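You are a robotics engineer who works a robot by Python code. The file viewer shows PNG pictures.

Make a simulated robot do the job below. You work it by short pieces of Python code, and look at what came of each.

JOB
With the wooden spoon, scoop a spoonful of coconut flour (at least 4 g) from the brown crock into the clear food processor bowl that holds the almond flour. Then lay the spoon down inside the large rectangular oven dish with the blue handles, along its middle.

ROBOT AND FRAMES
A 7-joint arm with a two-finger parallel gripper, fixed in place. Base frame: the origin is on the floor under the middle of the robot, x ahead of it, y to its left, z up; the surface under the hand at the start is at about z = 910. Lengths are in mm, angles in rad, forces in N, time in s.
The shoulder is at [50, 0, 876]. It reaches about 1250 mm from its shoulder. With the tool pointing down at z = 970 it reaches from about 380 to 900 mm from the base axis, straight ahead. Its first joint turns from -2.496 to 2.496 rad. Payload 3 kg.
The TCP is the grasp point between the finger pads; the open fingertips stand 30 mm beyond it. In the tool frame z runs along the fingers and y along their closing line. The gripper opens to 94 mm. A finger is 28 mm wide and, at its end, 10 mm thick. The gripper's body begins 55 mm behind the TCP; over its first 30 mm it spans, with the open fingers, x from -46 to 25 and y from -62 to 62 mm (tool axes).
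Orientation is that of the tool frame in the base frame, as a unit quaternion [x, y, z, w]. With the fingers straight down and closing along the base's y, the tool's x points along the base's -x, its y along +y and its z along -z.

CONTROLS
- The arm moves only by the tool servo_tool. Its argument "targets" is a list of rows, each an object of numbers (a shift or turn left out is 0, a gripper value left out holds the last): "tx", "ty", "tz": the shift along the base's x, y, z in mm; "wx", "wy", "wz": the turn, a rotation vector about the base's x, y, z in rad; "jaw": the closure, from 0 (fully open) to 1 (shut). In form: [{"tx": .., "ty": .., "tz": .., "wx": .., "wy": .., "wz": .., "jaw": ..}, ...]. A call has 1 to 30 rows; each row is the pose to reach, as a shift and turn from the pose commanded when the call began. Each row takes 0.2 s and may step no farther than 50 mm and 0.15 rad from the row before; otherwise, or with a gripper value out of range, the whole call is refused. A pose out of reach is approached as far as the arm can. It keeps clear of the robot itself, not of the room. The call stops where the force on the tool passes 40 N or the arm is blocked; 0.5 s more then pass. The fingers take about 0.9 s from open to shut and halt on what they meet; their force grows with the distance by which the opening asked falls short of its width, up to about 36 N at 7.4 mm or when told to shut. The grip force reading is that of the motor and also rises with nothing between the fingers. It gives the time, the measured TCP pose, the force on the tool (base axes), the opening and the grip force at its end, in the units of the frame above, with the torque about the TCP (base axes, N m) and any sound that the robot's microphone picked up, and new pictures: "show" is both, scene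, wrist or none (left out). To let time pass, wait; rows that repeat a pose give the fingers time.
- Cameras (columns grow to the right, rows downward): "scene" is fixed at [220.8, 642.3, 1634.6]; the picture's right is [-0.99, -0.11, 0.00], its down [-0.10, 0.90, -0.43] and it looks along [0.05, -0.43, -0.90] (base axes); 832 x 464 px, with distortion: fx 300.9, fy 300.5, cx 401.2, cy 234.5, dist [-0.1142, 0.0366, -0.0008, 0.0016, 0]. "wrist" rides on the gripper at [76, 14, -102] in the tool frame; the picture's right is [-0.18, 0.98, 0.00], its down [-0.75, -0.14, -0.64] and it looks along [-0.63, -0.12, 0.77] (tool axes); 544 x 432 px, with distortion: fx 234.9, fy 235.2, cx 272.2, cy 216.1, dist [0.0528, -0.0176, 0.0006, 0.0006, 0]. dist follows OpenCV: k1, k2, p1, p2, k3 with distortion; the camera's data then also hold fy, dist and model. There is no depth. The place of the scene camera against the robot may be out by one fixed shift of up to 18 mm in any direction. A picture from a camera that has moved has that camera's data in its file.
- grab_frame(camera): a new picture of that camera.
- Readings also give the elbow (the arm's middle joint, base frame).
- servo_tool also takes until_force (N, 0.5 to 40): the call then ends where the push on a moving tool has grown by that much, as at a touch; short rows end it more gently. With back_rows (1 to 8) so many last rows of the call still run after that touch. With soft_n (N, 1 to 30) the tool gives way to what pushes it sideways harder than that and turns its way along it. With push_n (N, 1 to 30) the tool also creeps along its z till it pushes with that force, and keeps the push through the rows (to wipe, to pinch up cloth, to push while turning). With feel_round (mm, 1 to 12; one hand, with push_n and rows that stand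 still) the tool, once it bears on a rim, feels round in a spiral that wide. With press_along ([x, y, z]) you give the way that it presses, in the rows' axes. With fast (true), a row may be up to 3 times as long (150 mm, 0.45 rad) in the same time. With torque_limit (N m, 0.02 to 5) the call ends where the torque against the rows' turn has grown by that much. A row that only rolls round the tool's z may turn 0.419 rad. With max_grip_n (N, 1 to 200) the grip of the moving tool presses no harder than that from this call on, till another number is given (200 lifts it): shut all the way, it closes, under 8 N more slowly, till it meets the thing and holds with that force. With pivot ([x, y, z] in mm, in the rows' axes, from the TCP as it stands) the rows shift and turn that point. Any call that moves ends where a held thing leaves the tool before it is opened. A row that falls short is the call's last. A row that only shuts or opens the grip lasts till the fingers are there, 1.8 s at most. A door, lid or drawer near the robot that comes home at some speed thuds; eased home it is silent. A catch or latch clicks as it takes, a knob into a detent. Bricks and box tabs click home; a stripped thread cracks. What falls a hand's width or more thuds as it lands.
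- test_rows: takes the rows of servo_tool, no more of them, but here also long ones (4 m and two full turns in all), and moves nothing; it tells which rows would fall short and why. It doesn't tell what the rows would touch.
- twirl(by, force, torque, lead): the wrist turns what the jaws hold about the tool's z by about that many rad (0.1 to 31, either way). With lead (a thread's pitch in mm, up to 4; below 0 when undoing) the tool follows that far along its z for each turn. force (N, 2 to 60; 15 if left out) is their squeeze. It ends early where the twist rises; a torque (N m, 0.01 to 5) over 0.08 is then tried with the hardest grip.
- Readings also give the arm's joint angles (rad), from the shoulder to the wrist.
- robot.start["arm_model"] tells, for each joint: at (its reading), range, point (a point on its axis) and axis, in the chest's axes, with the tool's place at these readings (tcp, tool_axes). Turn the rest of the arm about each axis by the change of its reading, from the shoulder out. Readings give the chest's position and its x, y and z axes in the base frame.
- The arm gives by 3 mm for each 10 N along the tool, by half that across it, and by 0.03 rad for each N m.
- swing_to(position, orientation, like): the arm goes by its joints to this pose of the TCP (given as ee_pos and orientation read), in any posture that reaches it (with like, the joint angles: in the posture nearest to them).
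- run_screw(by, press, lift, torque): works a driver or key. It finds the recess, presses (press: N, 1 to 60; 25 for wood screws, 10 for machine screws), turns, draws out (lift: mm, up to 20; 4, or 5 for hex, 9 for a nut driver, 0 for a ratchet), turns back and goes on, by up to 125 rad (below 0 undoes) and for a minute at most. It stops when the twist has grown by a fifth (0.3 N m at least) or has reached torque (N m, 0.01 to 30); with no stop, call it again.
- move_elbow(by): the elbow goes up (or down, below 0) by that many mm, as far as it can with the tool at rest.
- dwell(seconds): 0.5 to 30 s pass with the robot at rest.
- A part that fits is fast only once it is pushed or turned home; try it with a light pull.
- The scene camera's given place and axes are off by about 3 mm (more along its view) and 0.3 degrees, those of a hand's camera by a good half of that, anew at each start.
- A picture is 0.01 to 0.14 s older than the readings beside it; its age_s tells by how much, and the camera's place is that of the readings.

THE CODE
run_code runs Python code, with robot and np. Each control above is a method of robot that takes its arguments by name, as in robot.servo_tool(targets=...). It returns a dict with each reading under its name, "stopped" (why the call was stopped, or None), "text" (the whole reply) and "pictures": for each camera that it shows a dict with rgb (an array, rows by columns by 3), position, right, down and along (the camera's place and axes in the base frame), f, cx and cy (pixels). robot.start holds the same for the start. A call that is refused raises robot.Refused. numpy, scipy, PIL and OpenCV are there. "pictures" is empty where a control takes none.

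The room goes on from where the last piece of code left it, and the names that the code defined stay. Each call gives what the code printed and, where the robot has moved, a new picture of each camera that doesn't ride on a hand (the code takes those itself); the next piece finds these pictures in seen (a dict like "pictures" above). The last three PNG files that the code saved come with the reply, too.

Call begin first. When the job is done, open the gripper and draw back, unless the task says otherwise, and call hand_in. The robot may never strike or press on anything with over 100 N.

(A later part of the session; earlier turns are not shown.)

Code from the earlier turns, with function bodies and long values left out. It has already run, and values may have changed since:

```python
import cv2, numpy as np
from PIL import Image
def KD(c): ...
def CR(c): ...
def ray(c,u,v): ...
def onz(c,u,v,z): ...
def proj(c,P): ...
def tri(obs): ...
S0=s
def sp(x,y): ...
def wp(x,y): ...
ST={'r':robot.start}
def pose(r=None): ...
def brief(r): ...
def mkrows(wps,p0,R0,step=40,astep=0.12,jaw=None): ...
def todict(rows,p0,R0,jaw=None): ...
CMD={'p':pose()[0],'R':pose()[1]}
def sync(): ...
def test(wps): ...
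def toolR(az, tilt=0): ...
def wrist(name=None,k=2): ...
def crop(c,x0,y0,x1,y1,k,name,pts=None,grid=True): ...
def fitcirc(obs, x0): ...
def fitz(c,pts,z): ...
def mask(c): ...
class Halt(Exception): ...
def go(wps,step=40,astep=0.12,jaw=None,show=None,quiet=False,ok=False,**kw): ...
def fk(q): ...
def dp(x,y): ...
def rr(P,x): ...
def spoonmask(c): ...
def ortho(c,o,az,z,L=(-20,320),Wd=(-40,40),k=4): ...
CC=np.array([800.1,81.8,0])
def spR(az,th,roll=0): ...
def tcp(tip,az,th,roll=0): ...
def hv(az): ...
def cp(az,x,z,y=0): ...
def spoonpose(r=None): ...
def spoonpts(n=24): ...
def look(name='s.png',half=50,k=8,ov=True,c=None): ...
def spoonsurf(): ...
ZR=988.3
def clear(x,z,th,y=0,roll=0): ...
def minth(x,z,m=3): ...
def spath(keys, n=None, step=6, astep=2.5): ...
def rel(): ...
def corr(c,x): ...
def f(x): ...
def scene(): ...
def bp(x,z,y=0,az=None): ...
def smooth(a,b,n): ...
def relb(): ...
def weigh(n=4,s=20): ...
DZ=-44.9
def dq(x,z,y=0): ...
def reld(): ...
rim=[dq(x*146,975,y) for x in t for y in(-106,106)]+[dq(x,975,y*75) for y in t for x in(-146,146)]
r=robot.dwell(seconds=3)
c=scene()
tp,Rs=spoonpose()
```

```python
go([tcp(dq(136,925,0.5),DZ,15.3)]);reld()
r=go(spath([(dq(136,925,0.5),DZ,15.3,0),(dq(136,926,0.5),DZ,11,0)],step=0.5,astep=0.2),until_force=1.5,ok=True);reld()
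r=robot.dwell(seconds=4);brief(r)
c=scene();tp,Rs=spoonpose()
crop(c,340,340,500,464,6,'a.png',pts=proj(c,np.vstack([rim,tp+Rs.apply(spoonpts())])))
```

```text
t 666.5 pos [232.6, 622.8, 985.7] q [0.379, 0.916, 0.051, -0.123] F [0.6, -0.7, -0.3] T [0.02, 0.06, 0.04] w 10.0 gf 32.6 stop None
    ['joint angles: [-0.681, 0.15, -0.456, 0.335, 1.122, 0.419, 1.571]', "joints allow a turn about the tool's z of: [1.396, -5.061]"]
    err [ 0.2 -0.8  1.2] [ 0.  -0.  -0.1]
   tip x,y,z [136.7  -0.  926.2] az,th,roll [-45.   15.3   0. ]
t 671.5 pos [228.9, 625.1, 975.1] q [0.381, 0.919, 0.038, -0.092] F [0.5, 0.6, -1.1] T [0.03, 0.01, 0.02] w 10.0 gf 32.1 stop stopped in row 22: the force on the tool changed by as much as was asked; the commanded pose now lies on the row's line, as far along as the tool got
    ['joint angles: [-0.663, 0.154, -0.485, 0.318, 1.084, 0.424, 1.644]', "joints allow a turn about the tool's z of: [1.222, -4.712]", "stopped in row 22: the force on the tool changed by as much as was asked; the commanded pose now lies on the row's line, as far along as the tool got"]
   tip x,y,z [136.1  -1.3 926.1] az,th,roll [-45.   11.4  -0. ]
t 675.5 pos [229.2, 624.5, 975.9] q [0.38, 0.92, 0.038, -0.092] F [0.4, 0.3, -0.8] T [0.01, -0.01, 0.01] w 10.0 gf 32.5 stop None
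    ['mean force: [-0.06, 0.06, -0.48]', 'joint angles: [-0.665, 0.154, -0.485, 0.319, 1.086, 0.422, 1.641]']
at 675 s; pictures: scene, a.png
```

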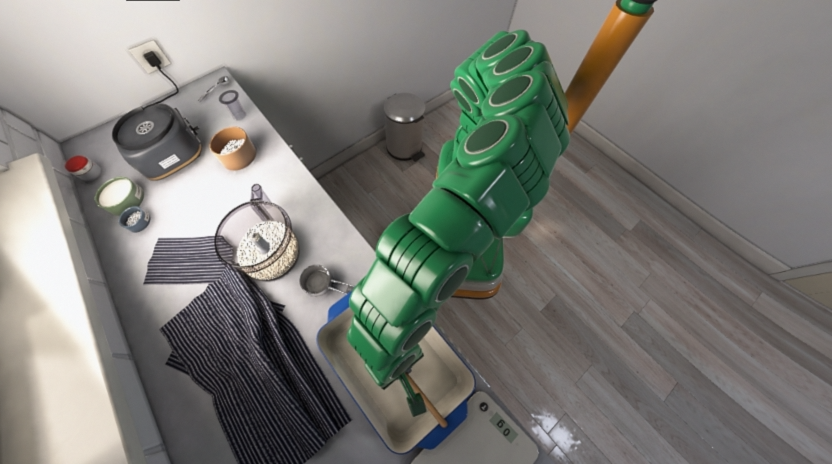

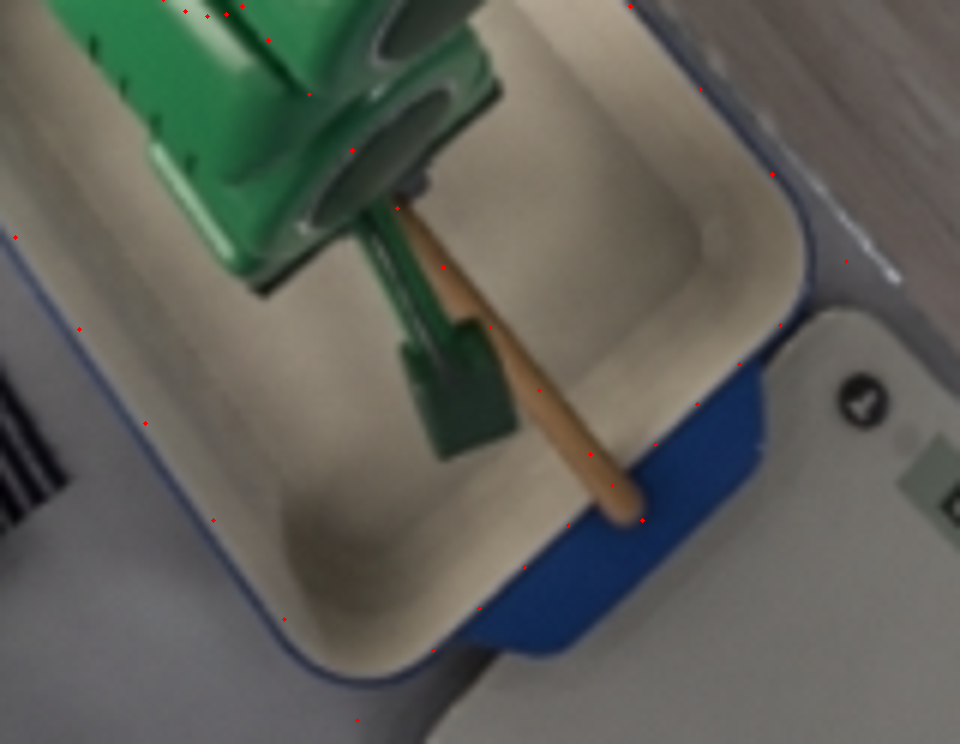

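```python
p0=CMD['p'].copy();R0=CMD['R']
r=go([(p0+[0.5,0.6,-4],R0)],step=0.4,until_force=1.5,ok=True);reld()
r=robot.dwell(seconds=3);brief(r)
p0=CMD['p'].copy();R0=CMD['R']
for jw in (0.85,0.8,0.7,0.6):
    go([(p0,R0)]*2,jaw=jw,quiet=True)
brief(ST['r'])
r=robot.dwell(seconds=2);brief(r)
Wj=wrist('w1.png')
```

```text
t 677.0 pos [230.5, 625.4, 975.4] q [0.38, 0.919, 0.039, -0.093] F [-0.1, -0.3, 2.3] T [0.02, 0.06, -0.01] w 10.0 gf 32.0 stop stopped in row 5: the force on the tool changed by as much as was asked; the commanded pose now lies on the row's line, as far along as the tool got
    ['joint angles: [-0.663, 0.154, -0.483, 0.319, 1.084, 0.422, 1.641]', "joints allow a turn about the tool's z of: [1.222, -4.712]", "stopped in row 5: the force on the tool changed by as much as was asked; the commanded pose now lies on the row's line, as far along as the tool got"]
   tip x,y,z [136.9   0.4 926. ] az,th,roll [-44.9  11.6   0.1]
t 680.0 pos [230.5, 625.4, 975.4] q [0.38, 0.919, 0.039, -0.093] F [0.5, -0.4, 1.6] T [-0.03, 0.02, -0.08] w 10.0 gf 32.0 stop None
    ['mean force: [0.1, -0.05, 1.0]', 'joint angles: [-0.663, 0.154, -0.483, 0.319, 1.084, 0.422, 1.641]']
t 683.2 pos [230.4, 625.9, 975.0] q [0.38, 0.92, 0.038, -0.091] F [0.2, 0.0, -0.1] T [0.01, -0.01, -0.02] w 37.3 gf 0.0 stop None
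    ['mean force: [0.09, -0.19, -0.1]', 'joint angles: [-0.66, 0.155, -0.487, 0.316, 1.079, 0.424, 1.649]', "joints allow a turn about the tool's z of: [1.222, -4.712]"]
t 685.2 pos [230.4, 625.9, 975.0] q [0.38, 0.92, 0.038, -0.091] F [0.5, 0.6, -0.6] T [0.02, -0.03, 0.04] w 37.3 gf 0.0 stop None
    ['mean force: [0.18, -0.12, -0.3]', 'joint angles: [-0.66, 0.155, -0.487, 0.316, 1.079, 0.424, 1.649]']
at 685 s; pictures: scene, w1.png
```

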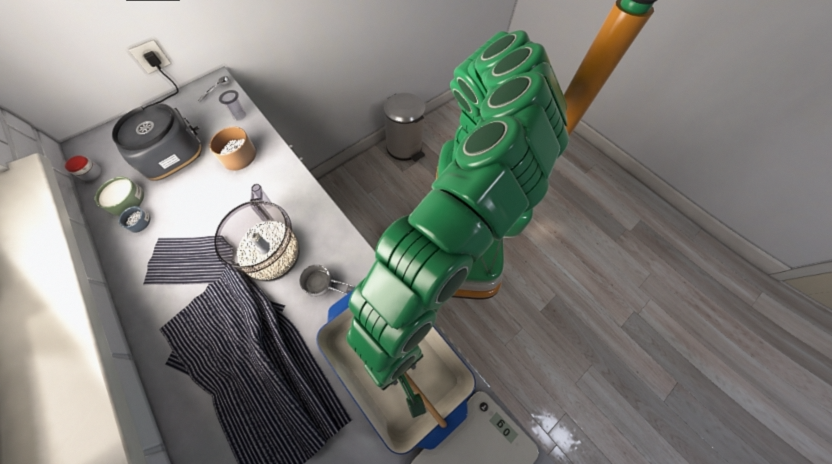

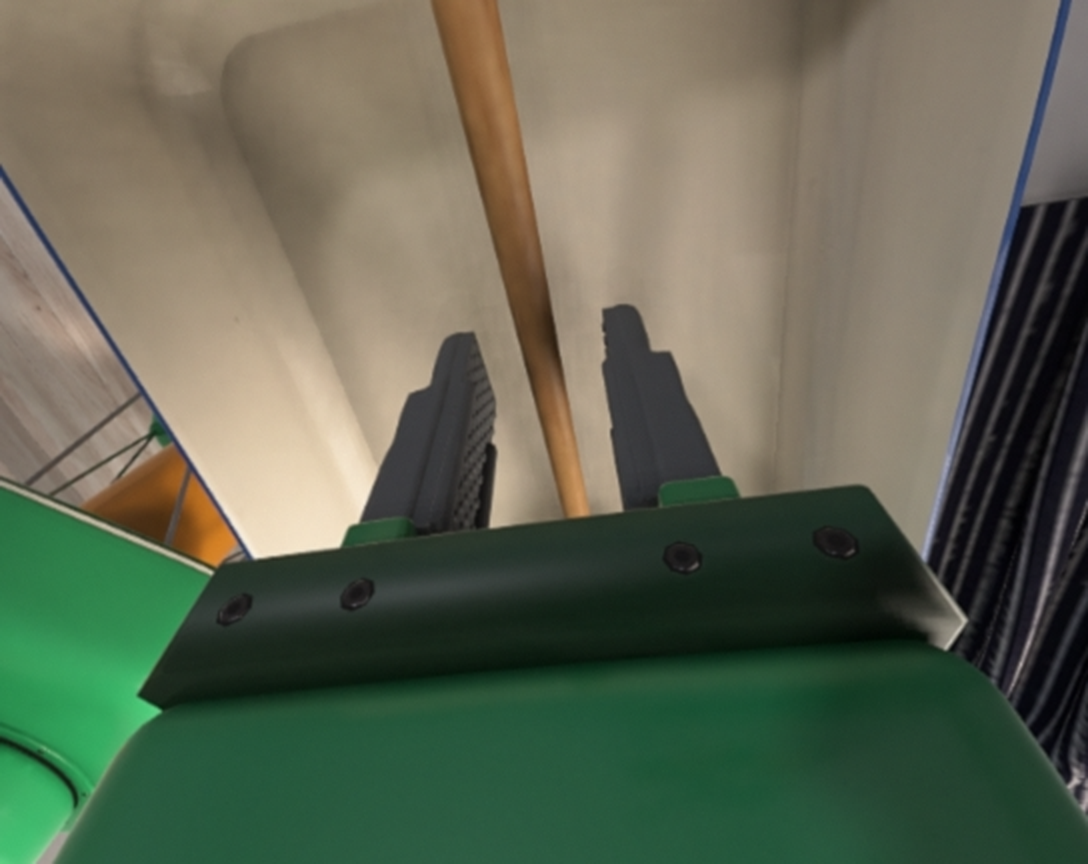

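```python
go([(p0+[0,0,50],R0)],step=10)
go([((185,672,1140),toolR(-45,0))],jaw=0.0,step=25)
Wk=wrist('w1.png')
go([((400,520,1180),toolR(-45,0)),((580,380,1150),toolR(0,0))])
Wl=wrist()
crop(Wl,150,0,420,240,4,'w2.png')
go([((560,170,1210),toolR(0,0))])
c=scene()
crop(c,280,240,520,464,4,'a.png')
```

```text
t 686.8 pos [230.2, 624.6, 1025.0] q [0.38, 0.92, 0.038, -0.09] F [0.2, 0.3, -0.3] T [0.04, -0.02, -0.01] w 37.3 gf 0.0 stop None
    ['joint angles: [-0.628, 0.14, -0.469, 0.295, 1.042, 0.457, 1.698]', "joints allow a turn about the tool's z of: [1.222, -4.712]"]
    err [-0.3 -0.8 -0.4] [-0.2 -0.3  0. ]
t 688.4 pos [186.0, 670.7, 1140.9] q [0.382, 0.924, -0.001, 0.002] F [-0.3, 0.2, -0.5] T [-0.03, 0.03, -0.01] w 94.0 gf 0.0 stop None
    ['joint angles: [-0.548, 0.227, -0.445, 0.059, 0.691, 0.635, 2.257]', "joints allow a turn about the tool's z of: [0.698, -5.411]"]
    err [ 1.  -1.3  0.9] [-0.2 -0.2  0.1]
t 691.6 pos [579.0, 379.1, 1148.4] q [-0.002, 1.0, 0.003, 0.005] F [-0.4, -0.9, -0.9] T [0.0, 0.01, 0.01] w 94.0 gf 0.1 stop None
    ['joint angles: [-0.166, 0.175, -0.284, 0.208, 0.492, 0.562, 0.539]', "joints allow a turn about the tool's z of: [2.443, -3.491]"]
    err [-1.  -0.9 -1.6] [ 0.3 -0.6  0.2]
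t 693.3 pos [559.7, 168.2, 1208.2] q [-0.001, 1.0, 0.003, 0.006] F [-0.5, -0.5, 0.1] T [-0.02, -0.02, 0.0] w 94.0 gf 0.0 stop None
    ['joint angles: [-0.056, 0.079, -0.175, 0.311, 0.346, 0.545, 0.168]', "joints allow a turn about the tool's z of: [2.967, -3.491]"]
    err [-0.3 -1.8 -1.8] [ 0.3 -0.7  0.1]
at 693 s; pictures: scene, w1.png, w2.png, a.png
```

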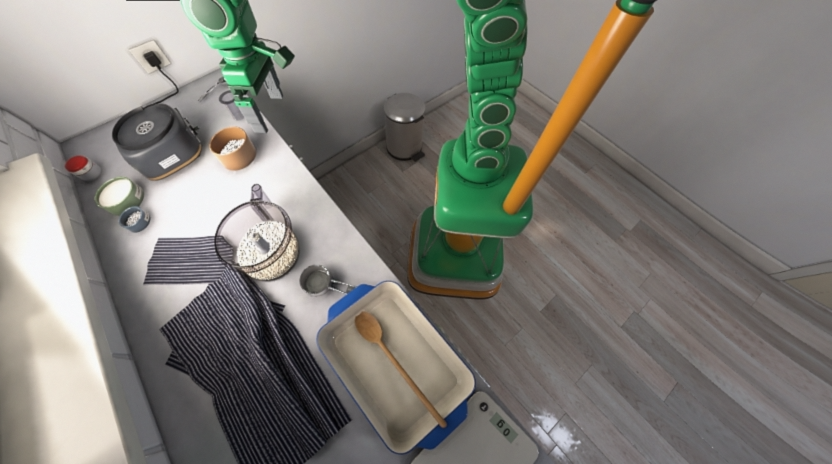

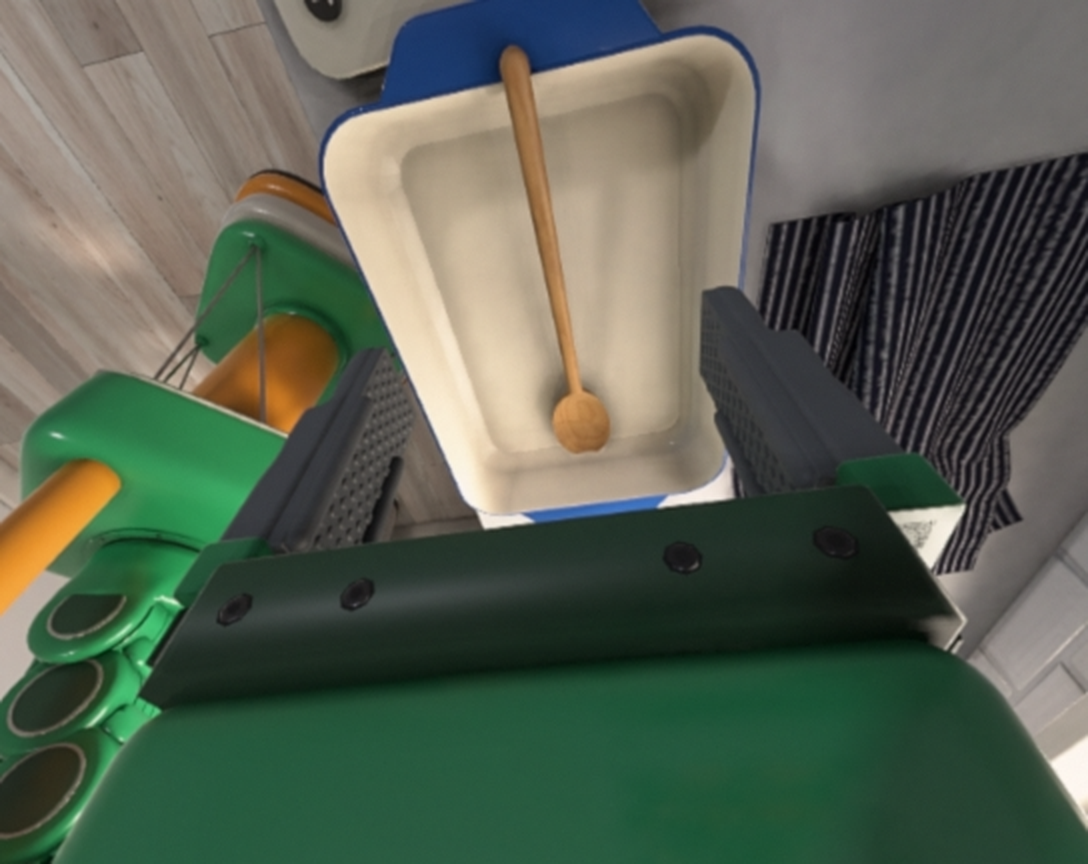

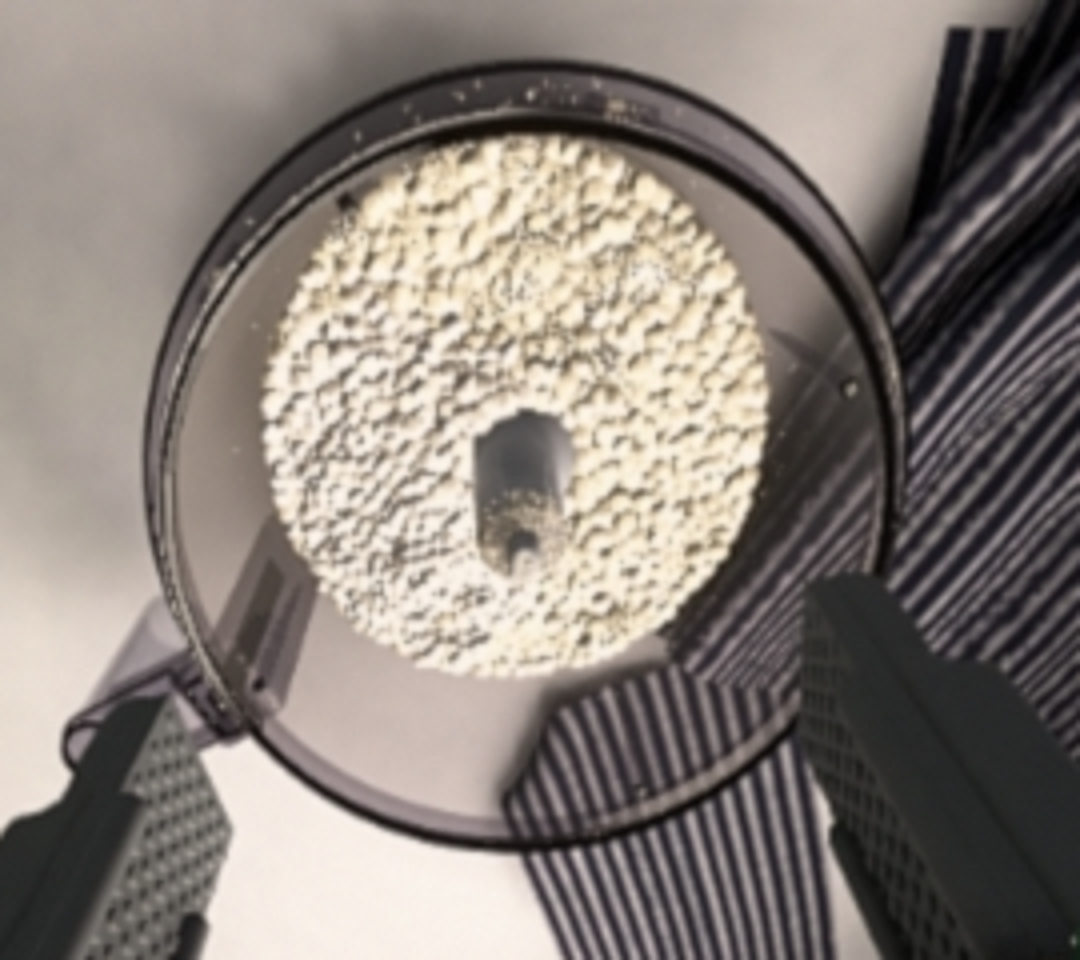

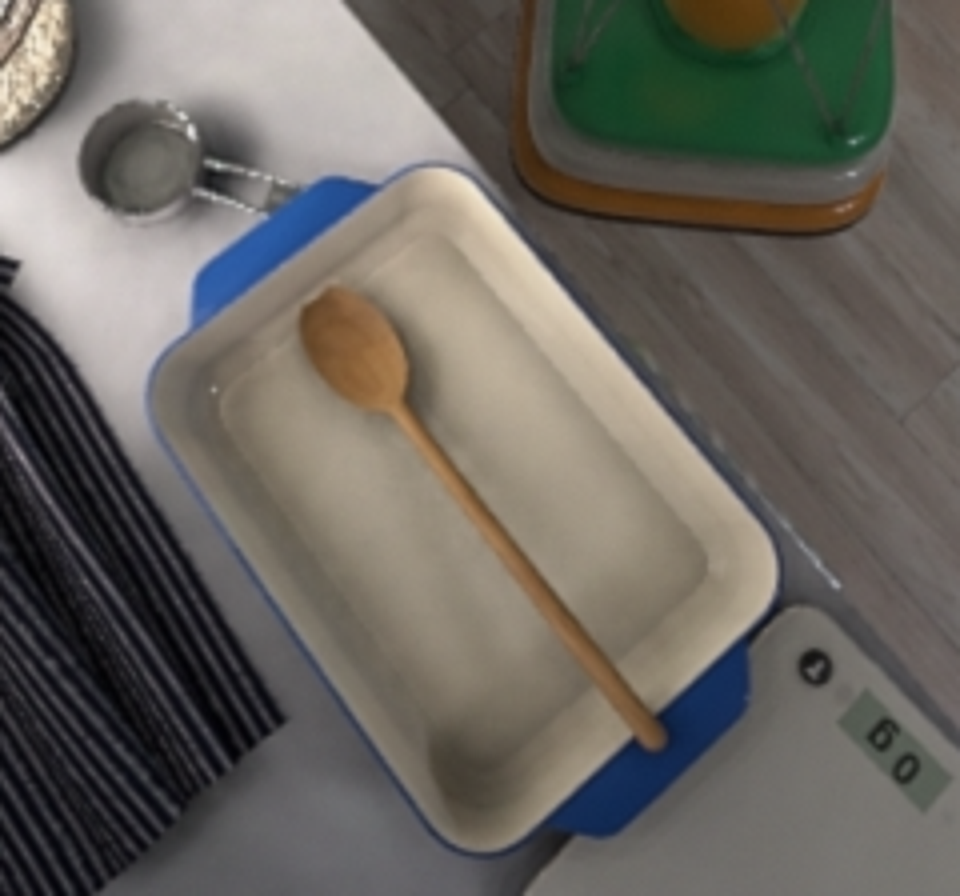

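```python
PA=115.0
gp=CC+hv(PA)*53.6
RP=toolR(PA-90,0)
test([(gp+[0,0,1080],RP),(gp+[0,0,996],RP),(gp+hv(PA)*32+[0,0,998],RP)])
go([(gp+[0,0,1100],RP)],jaw=0.62)
go([(gp+[0,0,1035],RP)],step=15)
Wm=wrist()
t=np.linspace(0,2*np.pi,48);ring=CC+np.c_[55.4*np.cos(t),55.4*np.sin(t),ZR+0*t]
crop(Wm,100,60,400,300,4,'w1.png',pts=proj(Wm,ring))
```

```text
every row is in reach
t 695.7 pos [777.1, 130.1, 1101.2] q [-0.213, 0.977, 0.002, 0.005] F [0.4, -0.3, 0.1] T [-0.03, -0.03, 0.01] w 36.2 gf 0.1 stop None
    ['joint angles: [0.03, 0.279, -0.127, 0.138, 0.176, 0.574, -0.239]', "joints allow a turn about the tool's z of: [3.142, -2.967]"]
    err [-0.3 -0.3  1.2] [ 0.3 -0.5 -0.4]
t 697.7 pos [777.1, 130.4, 1036.3] q [-0.213, 0.977, 0.001, 0.005] F [-0.5, 0.1, -0.1] T [0.03, -0.03, 0.03] w 36.2 gf 0.0 stop None
    ['joint angles: [0.021, 0.278, -0.136, 0.19, 0.183, 0.506, -0.257]', "joints allow a turn about the tool's z of: [3.142, -2.967]"]
    err [-0.3  0.   1.3] [ 0.2 -0.5 -0.4]
at 698 s; pictures: scene, w1.png
```

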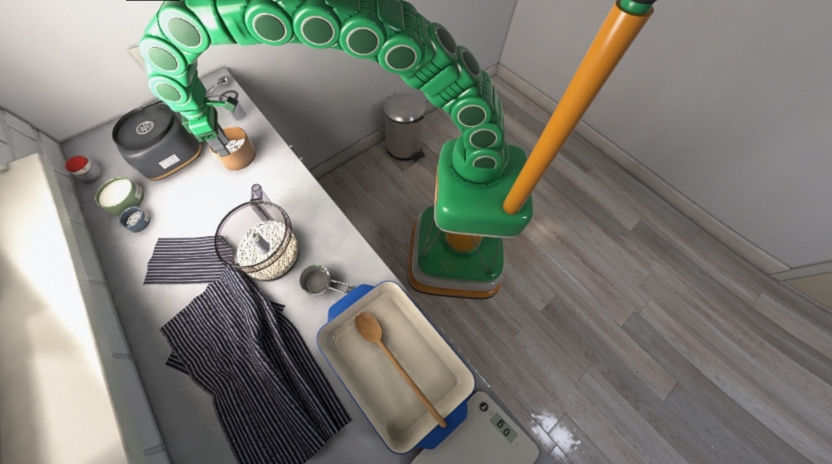

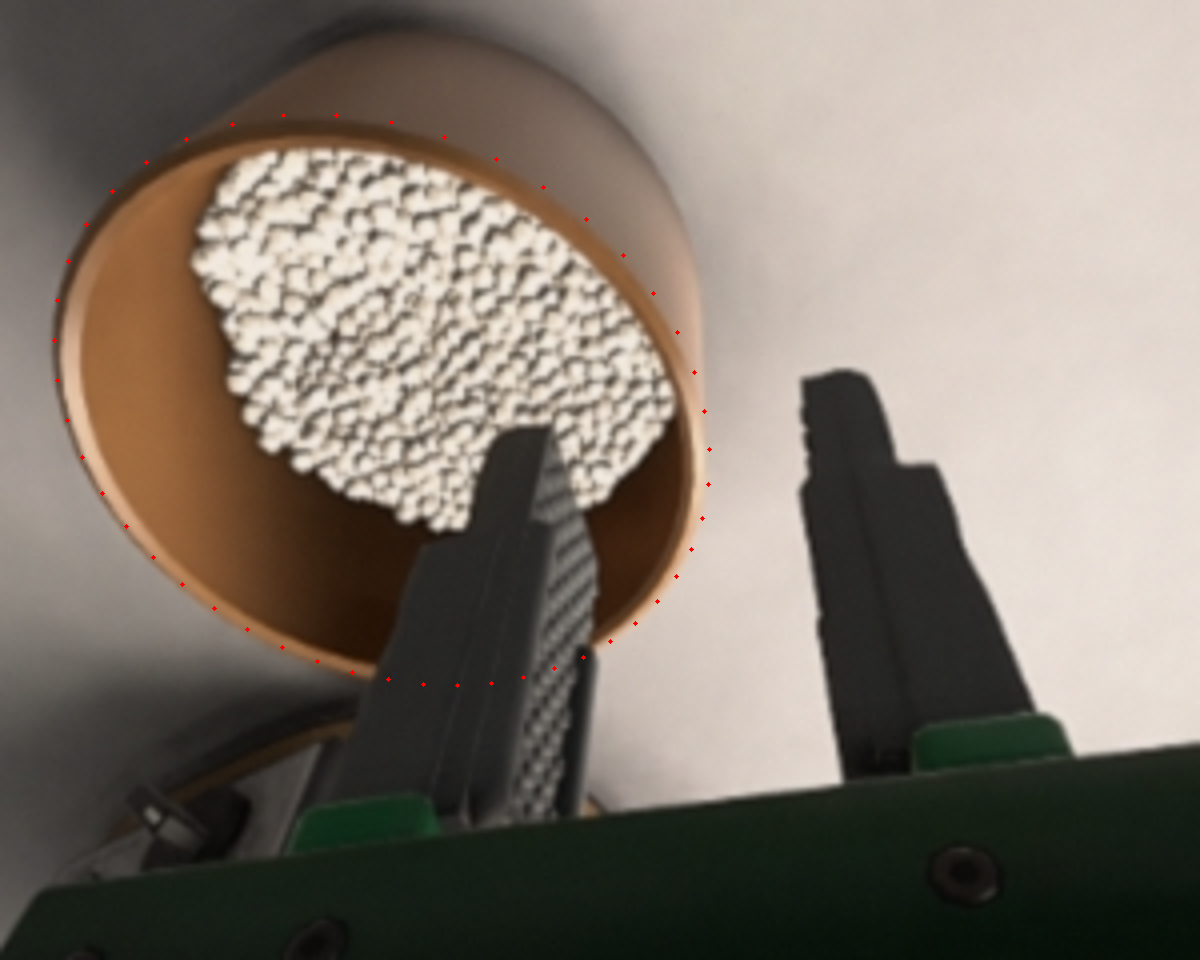

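```python
gp=CC+hv(PA)*52.5
go([(gp+[0,0,993],RP)],step=5,until_force=3)
for jw in (0.75,0.85,0.9):
    go([(gp+[0,0,993],RP)]*2,jaw=jw,quiet=True)
brief(ST['r'])
go([(gp+[0,0,993],RP)]*5,jaw=1.0,max_grip_n=20)
Wn=wrist()
crop(Wn,100,60,400,300,4,'w1.png',pts=proj(Wn,ring))
```

```text
t 700.0 pos [777.3, 129.7, 992.4] q [-0.213, 0.977, 0.001, 0.005] F [-0.7, -0.1, -0.1] T [0.0, -0.02, -0.03] w 36.2 gf 0.1 stop None
    ['joint angles: [0.017, 0.284, -0.138, 0.215, 0.187, 0.469, -0.265]', "joints allow a turn about the tool's z of: [3.142, -2.618]"]
    err [-0.6  0.3 -0.6] [ 0.2 -0.5 -0.4]
t 702.4 pos [777.3, 128.8, 993.4] q [-0.218, 0.976, 0.001, 0.005] F [0.1, 0.2, -0.1] T [0.01, 0.0, 0.0] w 9.8 gf 0.1 stop None
    ['mean force: [0.08, -0.11, -0.04]', 'joint angles: [0.017, 0.284, -0.138, 0.213, 0.187, 0.469, -0.274]', "joints allow a turn about the tool's z of: [3.142, -2.618]"]
t 704.0 pos [778.3, 128.0, 992.9] q [-0.216, 0.976, 0.001, 0.005] F [-0.6, 0.3, 1.4] T [-0.1, -0.03, -0.05] w 4.8 gf 21.4 stop None
    ['mean force: [-0.5, 0.14, 1.07]', 'joint angles: [0.017, 0.284, -0.138, 0.213, 0.185, 0.469, -0.271]', "joints allow a turn about the tool's z of: [3.142, -2.618]"]
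    err [ 0.4 -1.4 -0.1] [ 0.2 -0.5 -0. ]
at 704 s; pictures: scene, w1.png
```

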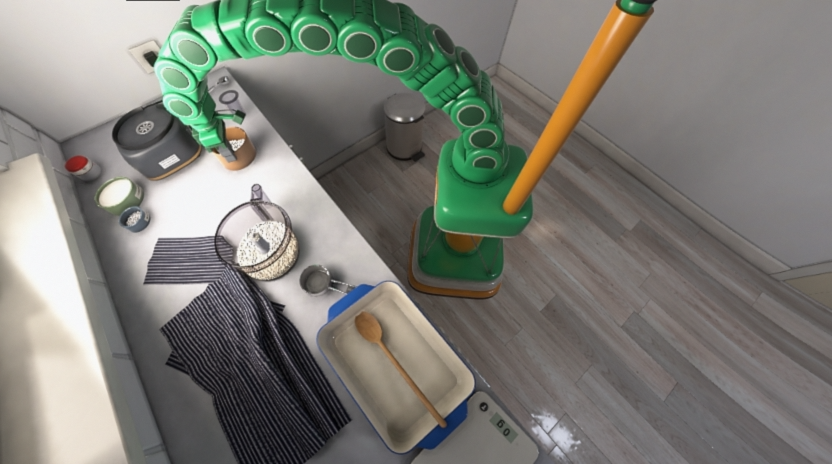

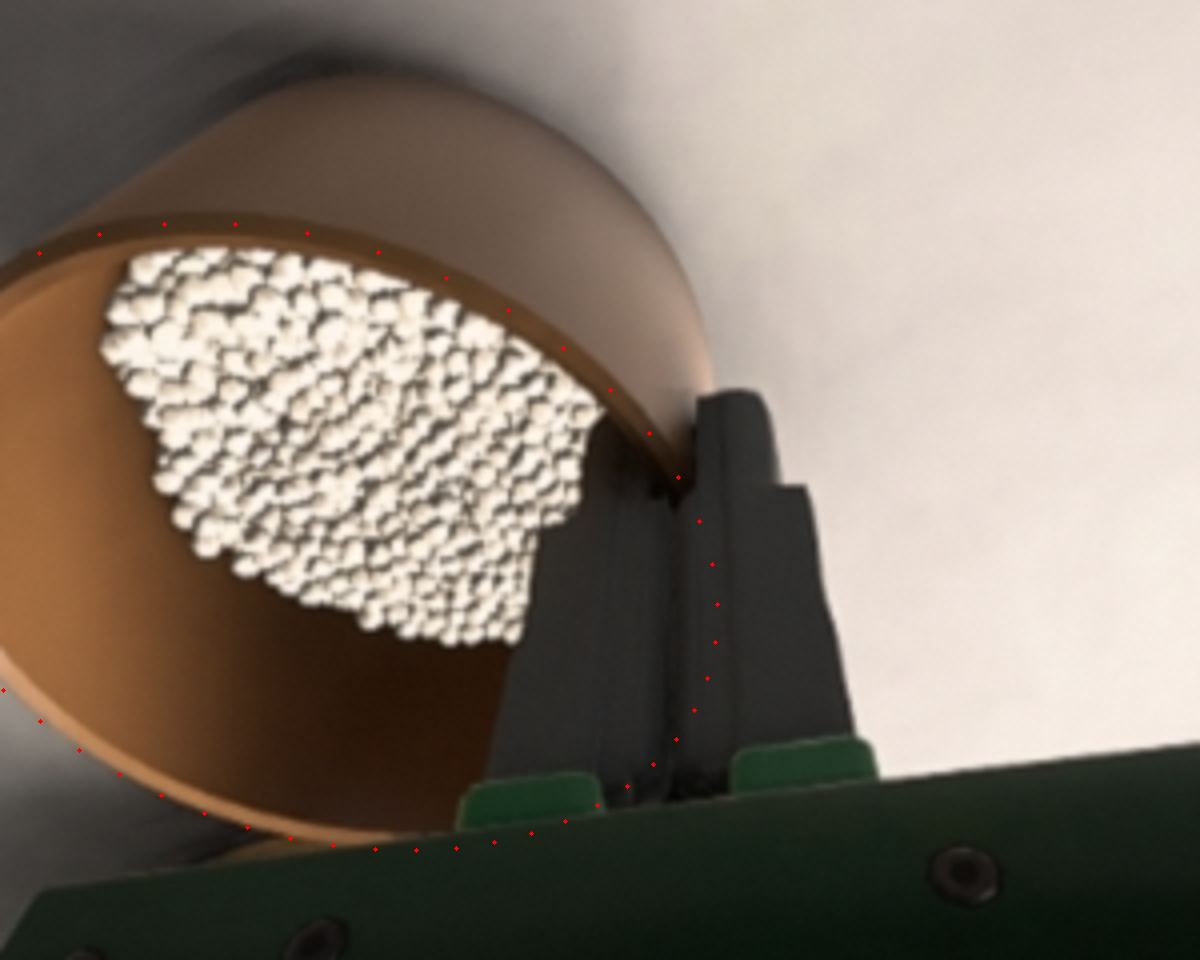

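```python
go([(gp+[0,0,996],RP)],step=1)
g2=gp+hv(PA)*33
go([(g2+[0,0,996],RP)],step=2.5,until_force=8)
go([(g2+[0,0,993],RP)]+[(g2+[0,0,993],RP)]*3,step=0.7)
for jw in (0.9,0.8,0.62):
    go([(g2+[0,0,993],RP)]*2,jaw=jw,quiet=True)
brief(ST['r'])
go([(g2+[0,0,1040],RP)],step=8)
Wo=wrist()
C2=CC+hv(PA)*33;ring2=C2+np.c_[55.4*np.cos(t),55.4*np.sin(t),ZR+0*t]
crop(Wo,100,60,400,300,4,'w1.png',pts=proj(Wo,ring2))
go([(g2+[0,0,1110],RP),((700,110,1130),toolR(0,0))],jaw=0.0,max_grip_n=200)
Wp=wrist('w2.png')
print(C2,np.hypot(*(C2[:2]-[772.2,141.1])))
```

```text
t 704.8 pos [778.3, 128.0, 995.0] q [-0.217, 0.976, 0.005, 0.003] F [-0.3, -0.4, -4.7] T [0.17, 0.1, 0.03] w 4.8 gf 20.7 stop None
    ['joint angles: [0.017, 0.284, -0.134, 0.211, 0.188, 0.473, -0.274]', "joints allow a turn about the tool's z of: [3.142, -2.618]"]
    err [ 0.4 -1.4 -1. ] [ 0.6 -0.2  0.1]
t 708.1 pos [763.7, 159.2, 993.9] q [-0.217, 0.976, 0.003, 0.003] F [-0.1, 0.2, -4.4] T [0.14, 0.12, -0.02] w 4.8 gf 21.5 stop None
    ['joint angles: [-0.012, 0.278, -0.148, 0.222, 0.209, 0.464, -0.237]', "joints allow a turn about the tool's z of: [3.142, -2.793]"]
    err [-0.3 -0.1 -2.1] [ 0.4 -0.3  0.1]
t 709.8 pos [764.4, 159.6, 993.8] q [-0.216, 0.976, 0.001, 0.004] F [-1.6, 0.6, 0.5] T [0.0, 0.0, 0.03] w 4.8 gf 21.9 stop None
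    ['mean force: [-1.04, 0.92, 0.15]', 'joint angles: [-0.012, 0.278, -0.15, 0.222, 0.208, 0.464, -0.234]', "joints allow a turn about the tool's z of: [3.142, -2.793]"]
    err [0.4 0.3 0.8] [ 0.2 -0.4 -0. ]
t 712.4 pos [764.5, 159.3, 993.4] q [-0.216, 0.976, 0.001, 0.004] F [0.7, 0.5, -0.3] T [0.01, 0.0, -0.01] w 35.9 gf 0.1 stop None
    ['mean force: [0.34, 0.26, 0.23]', 'joint angles: [-0.012, 0.278, -0.15, 0.223, 0.206, 0.464, -0.232]', "joints allow a turn about the tool's z of: [3.142, -2.793]"]
t 714.1 pos [763.0, 158.8, 1040.0] q [-0.216, 0.976, 0.001, 0.005] F [-0.8, -0.7, -0.9] T [-0.04, -0.05, -0.02] w 35.9 gf 0.1 stop None
    ['joint angles: [-0.009, 0.271, -0.143, 0.197, 0.199, 0.504, -0.225]', "joints allow a turn about the tool's z of: [3.142, -2.793]"]
    err [-1.  -0.5  0. ] [ 0.2 -0.5 -0. ]
t 715.8 pos [699.3, 108.6, 1127.9] q [-0.001, 1.0, -0.002, 0.003] F [0.5, -1.8, 0.2] T [0.01, 0.01, 0.03] w 93.8 gf 0.2 stop None
    ['joint angles: [0.01, 0.194, -0.12, 0.241, 0.197, 0.527, 0.124]', "joints allow a turn about the tool's z of: [2.793, -3.142]"]
    err [-0.7 -1.4 -2.1] [-0.2 -0.3  0.1]
[786.2 111.7   0. ] 32.53587736525074
at 716 s; pictures: scene, w1.png, w2.png
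```

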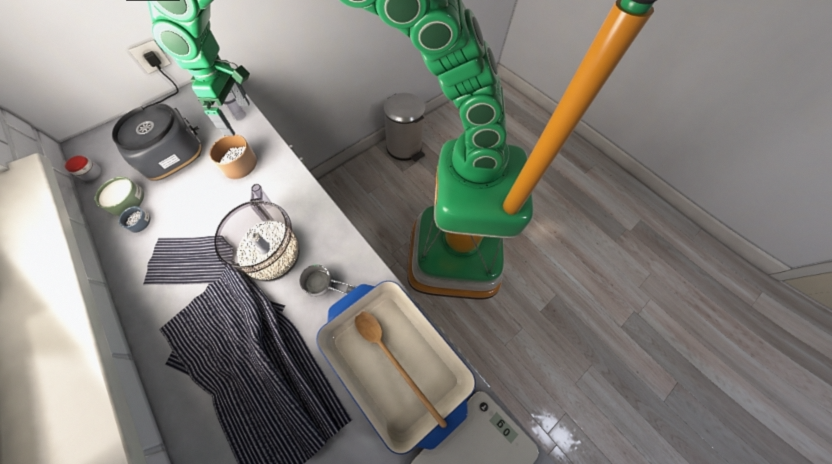

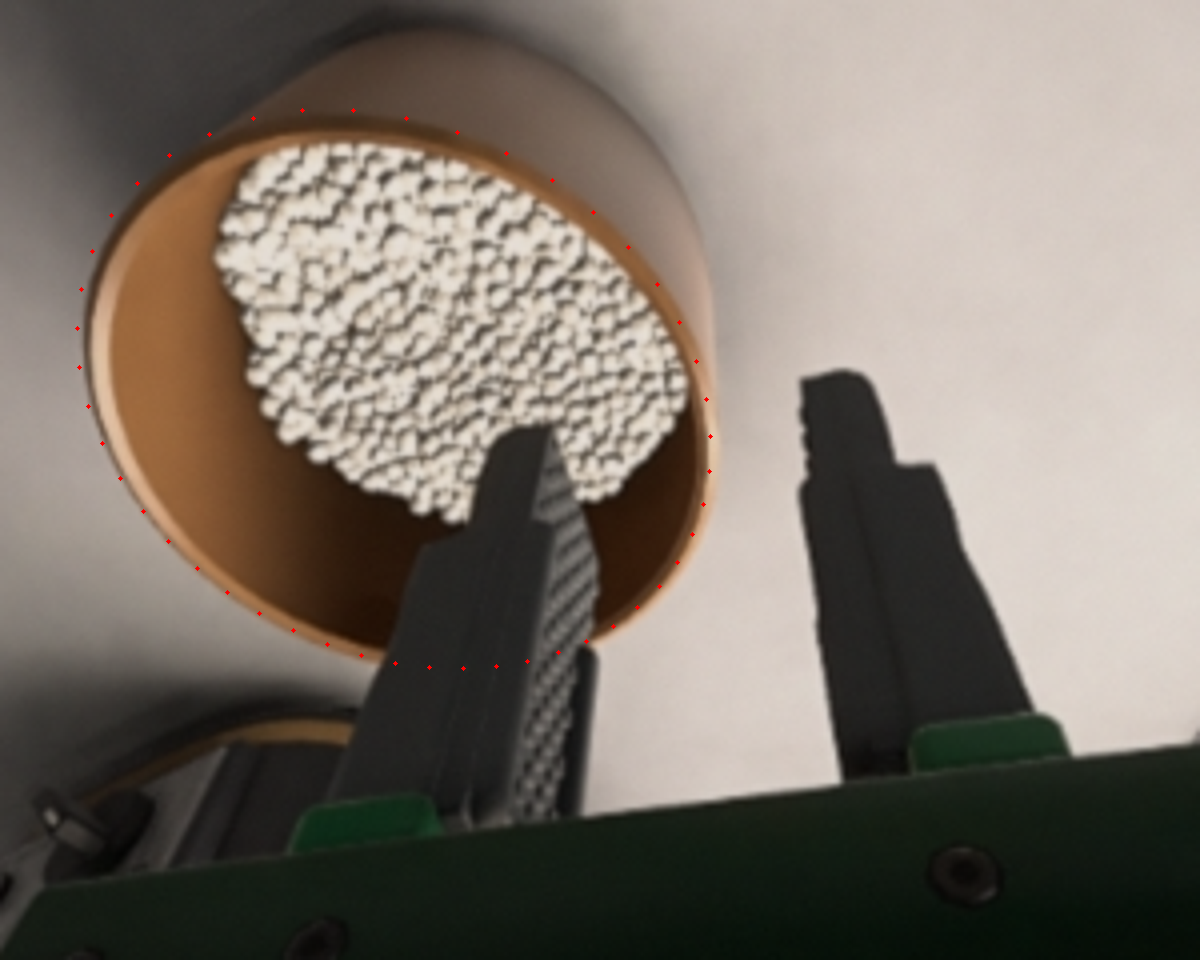

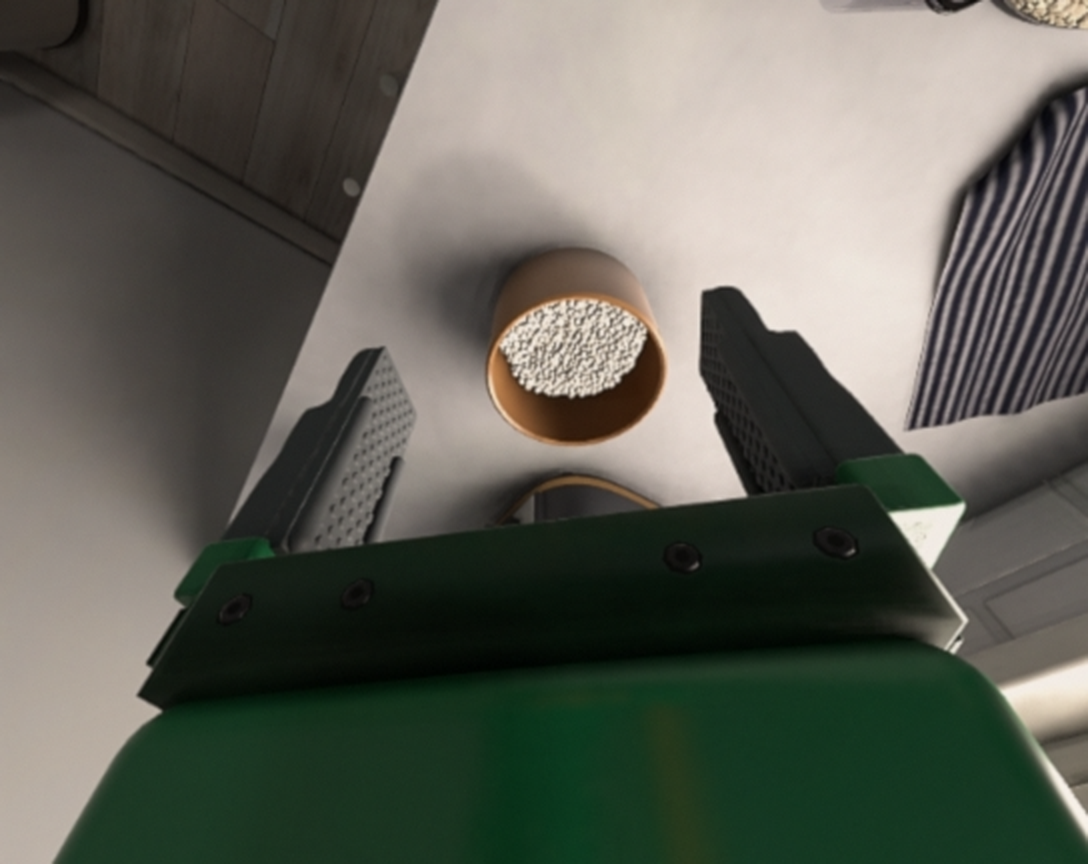

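```python
go([((607,154,1211),toolR(0,0))])
r=robot.dwell(seconds=3);brief(r)
c=scene()
Image.fromarray(np.vstack([crop(S0,40,50,580,464,2,None),crop(c,40,50,580,464,2,None)])).save('a.png')
```

```text
t 717.1 pos [606.9, 153.5, 1212.0] q [-0.002, 1.0, -0.002, 0.004] F [0.5, 0.3, 0.9] T [0.03, 0.01, 0.01] w 93.8 gf 0.0 stop None
    ['joint angles: [-0.024, 0.117, -0.155, 0.265, 0.288, 0.564, 0.171]', "joints allow a turn about the tool's z of: [2.967, -3.316]"]
    err [-0.1 -0.5  1. ] [-0.2 -0.5  0.2]
t 720.1 pos [607.0, 153.4, 1211.7] q [-0.002, 1.0, -0.001, 0.002] F [0.3, -0.1, 0.2] T [0.0, 0.0, -0.02] w 93.8 gf 0.0 stop None
    ['mean force: [0.05, -0.05, -0.03]', 'joint angles: [-0.024, 0.119, -0.155, 0.265, 0.288, 0.565, 0.171]']
at 720 s; pictures: scene, a.png
```

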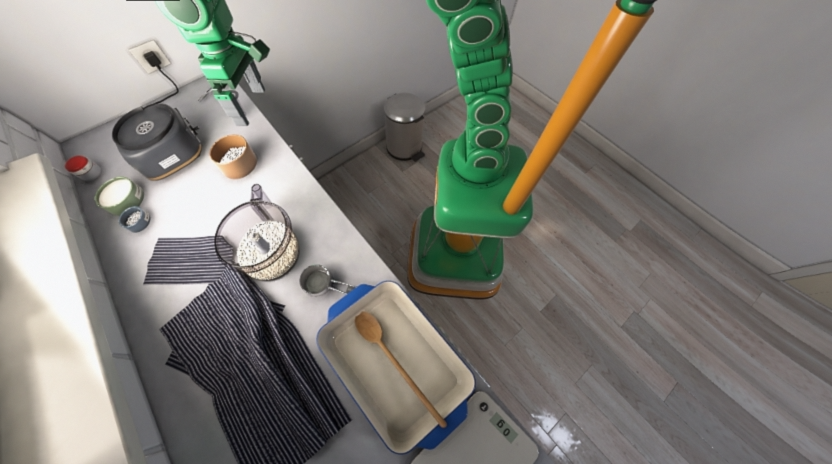

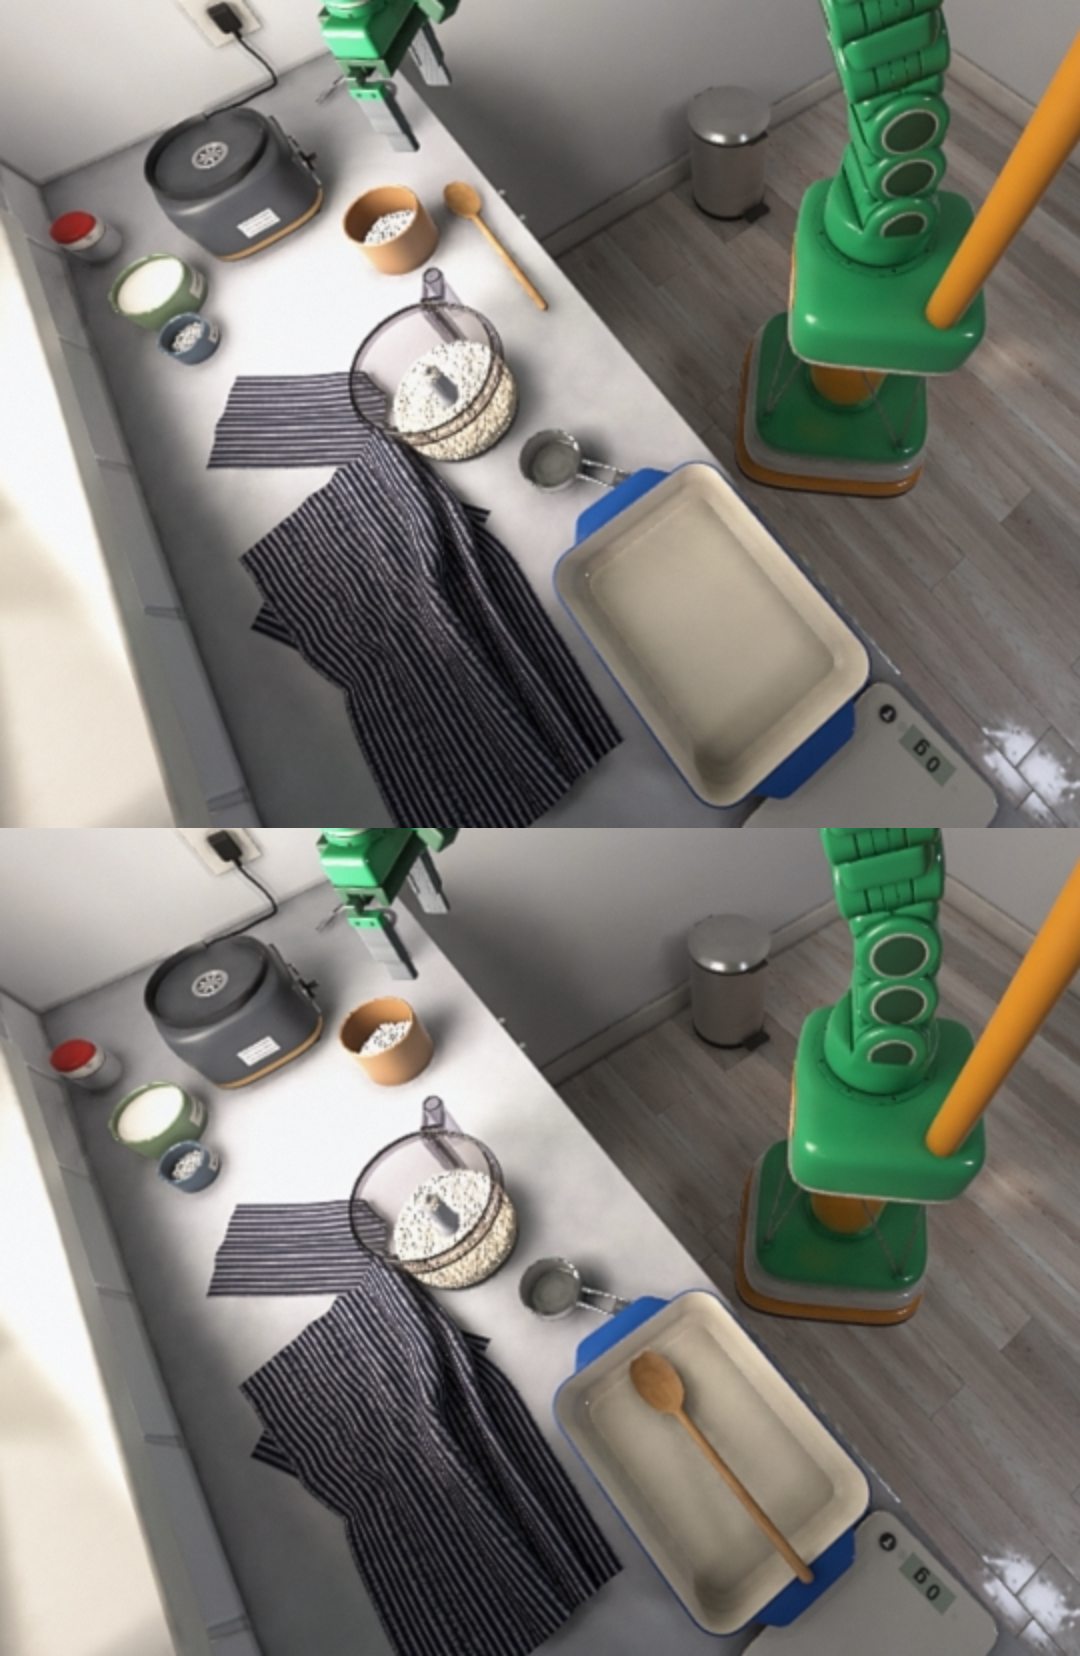

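Request:
hand_in()

```text
Handed in.
```

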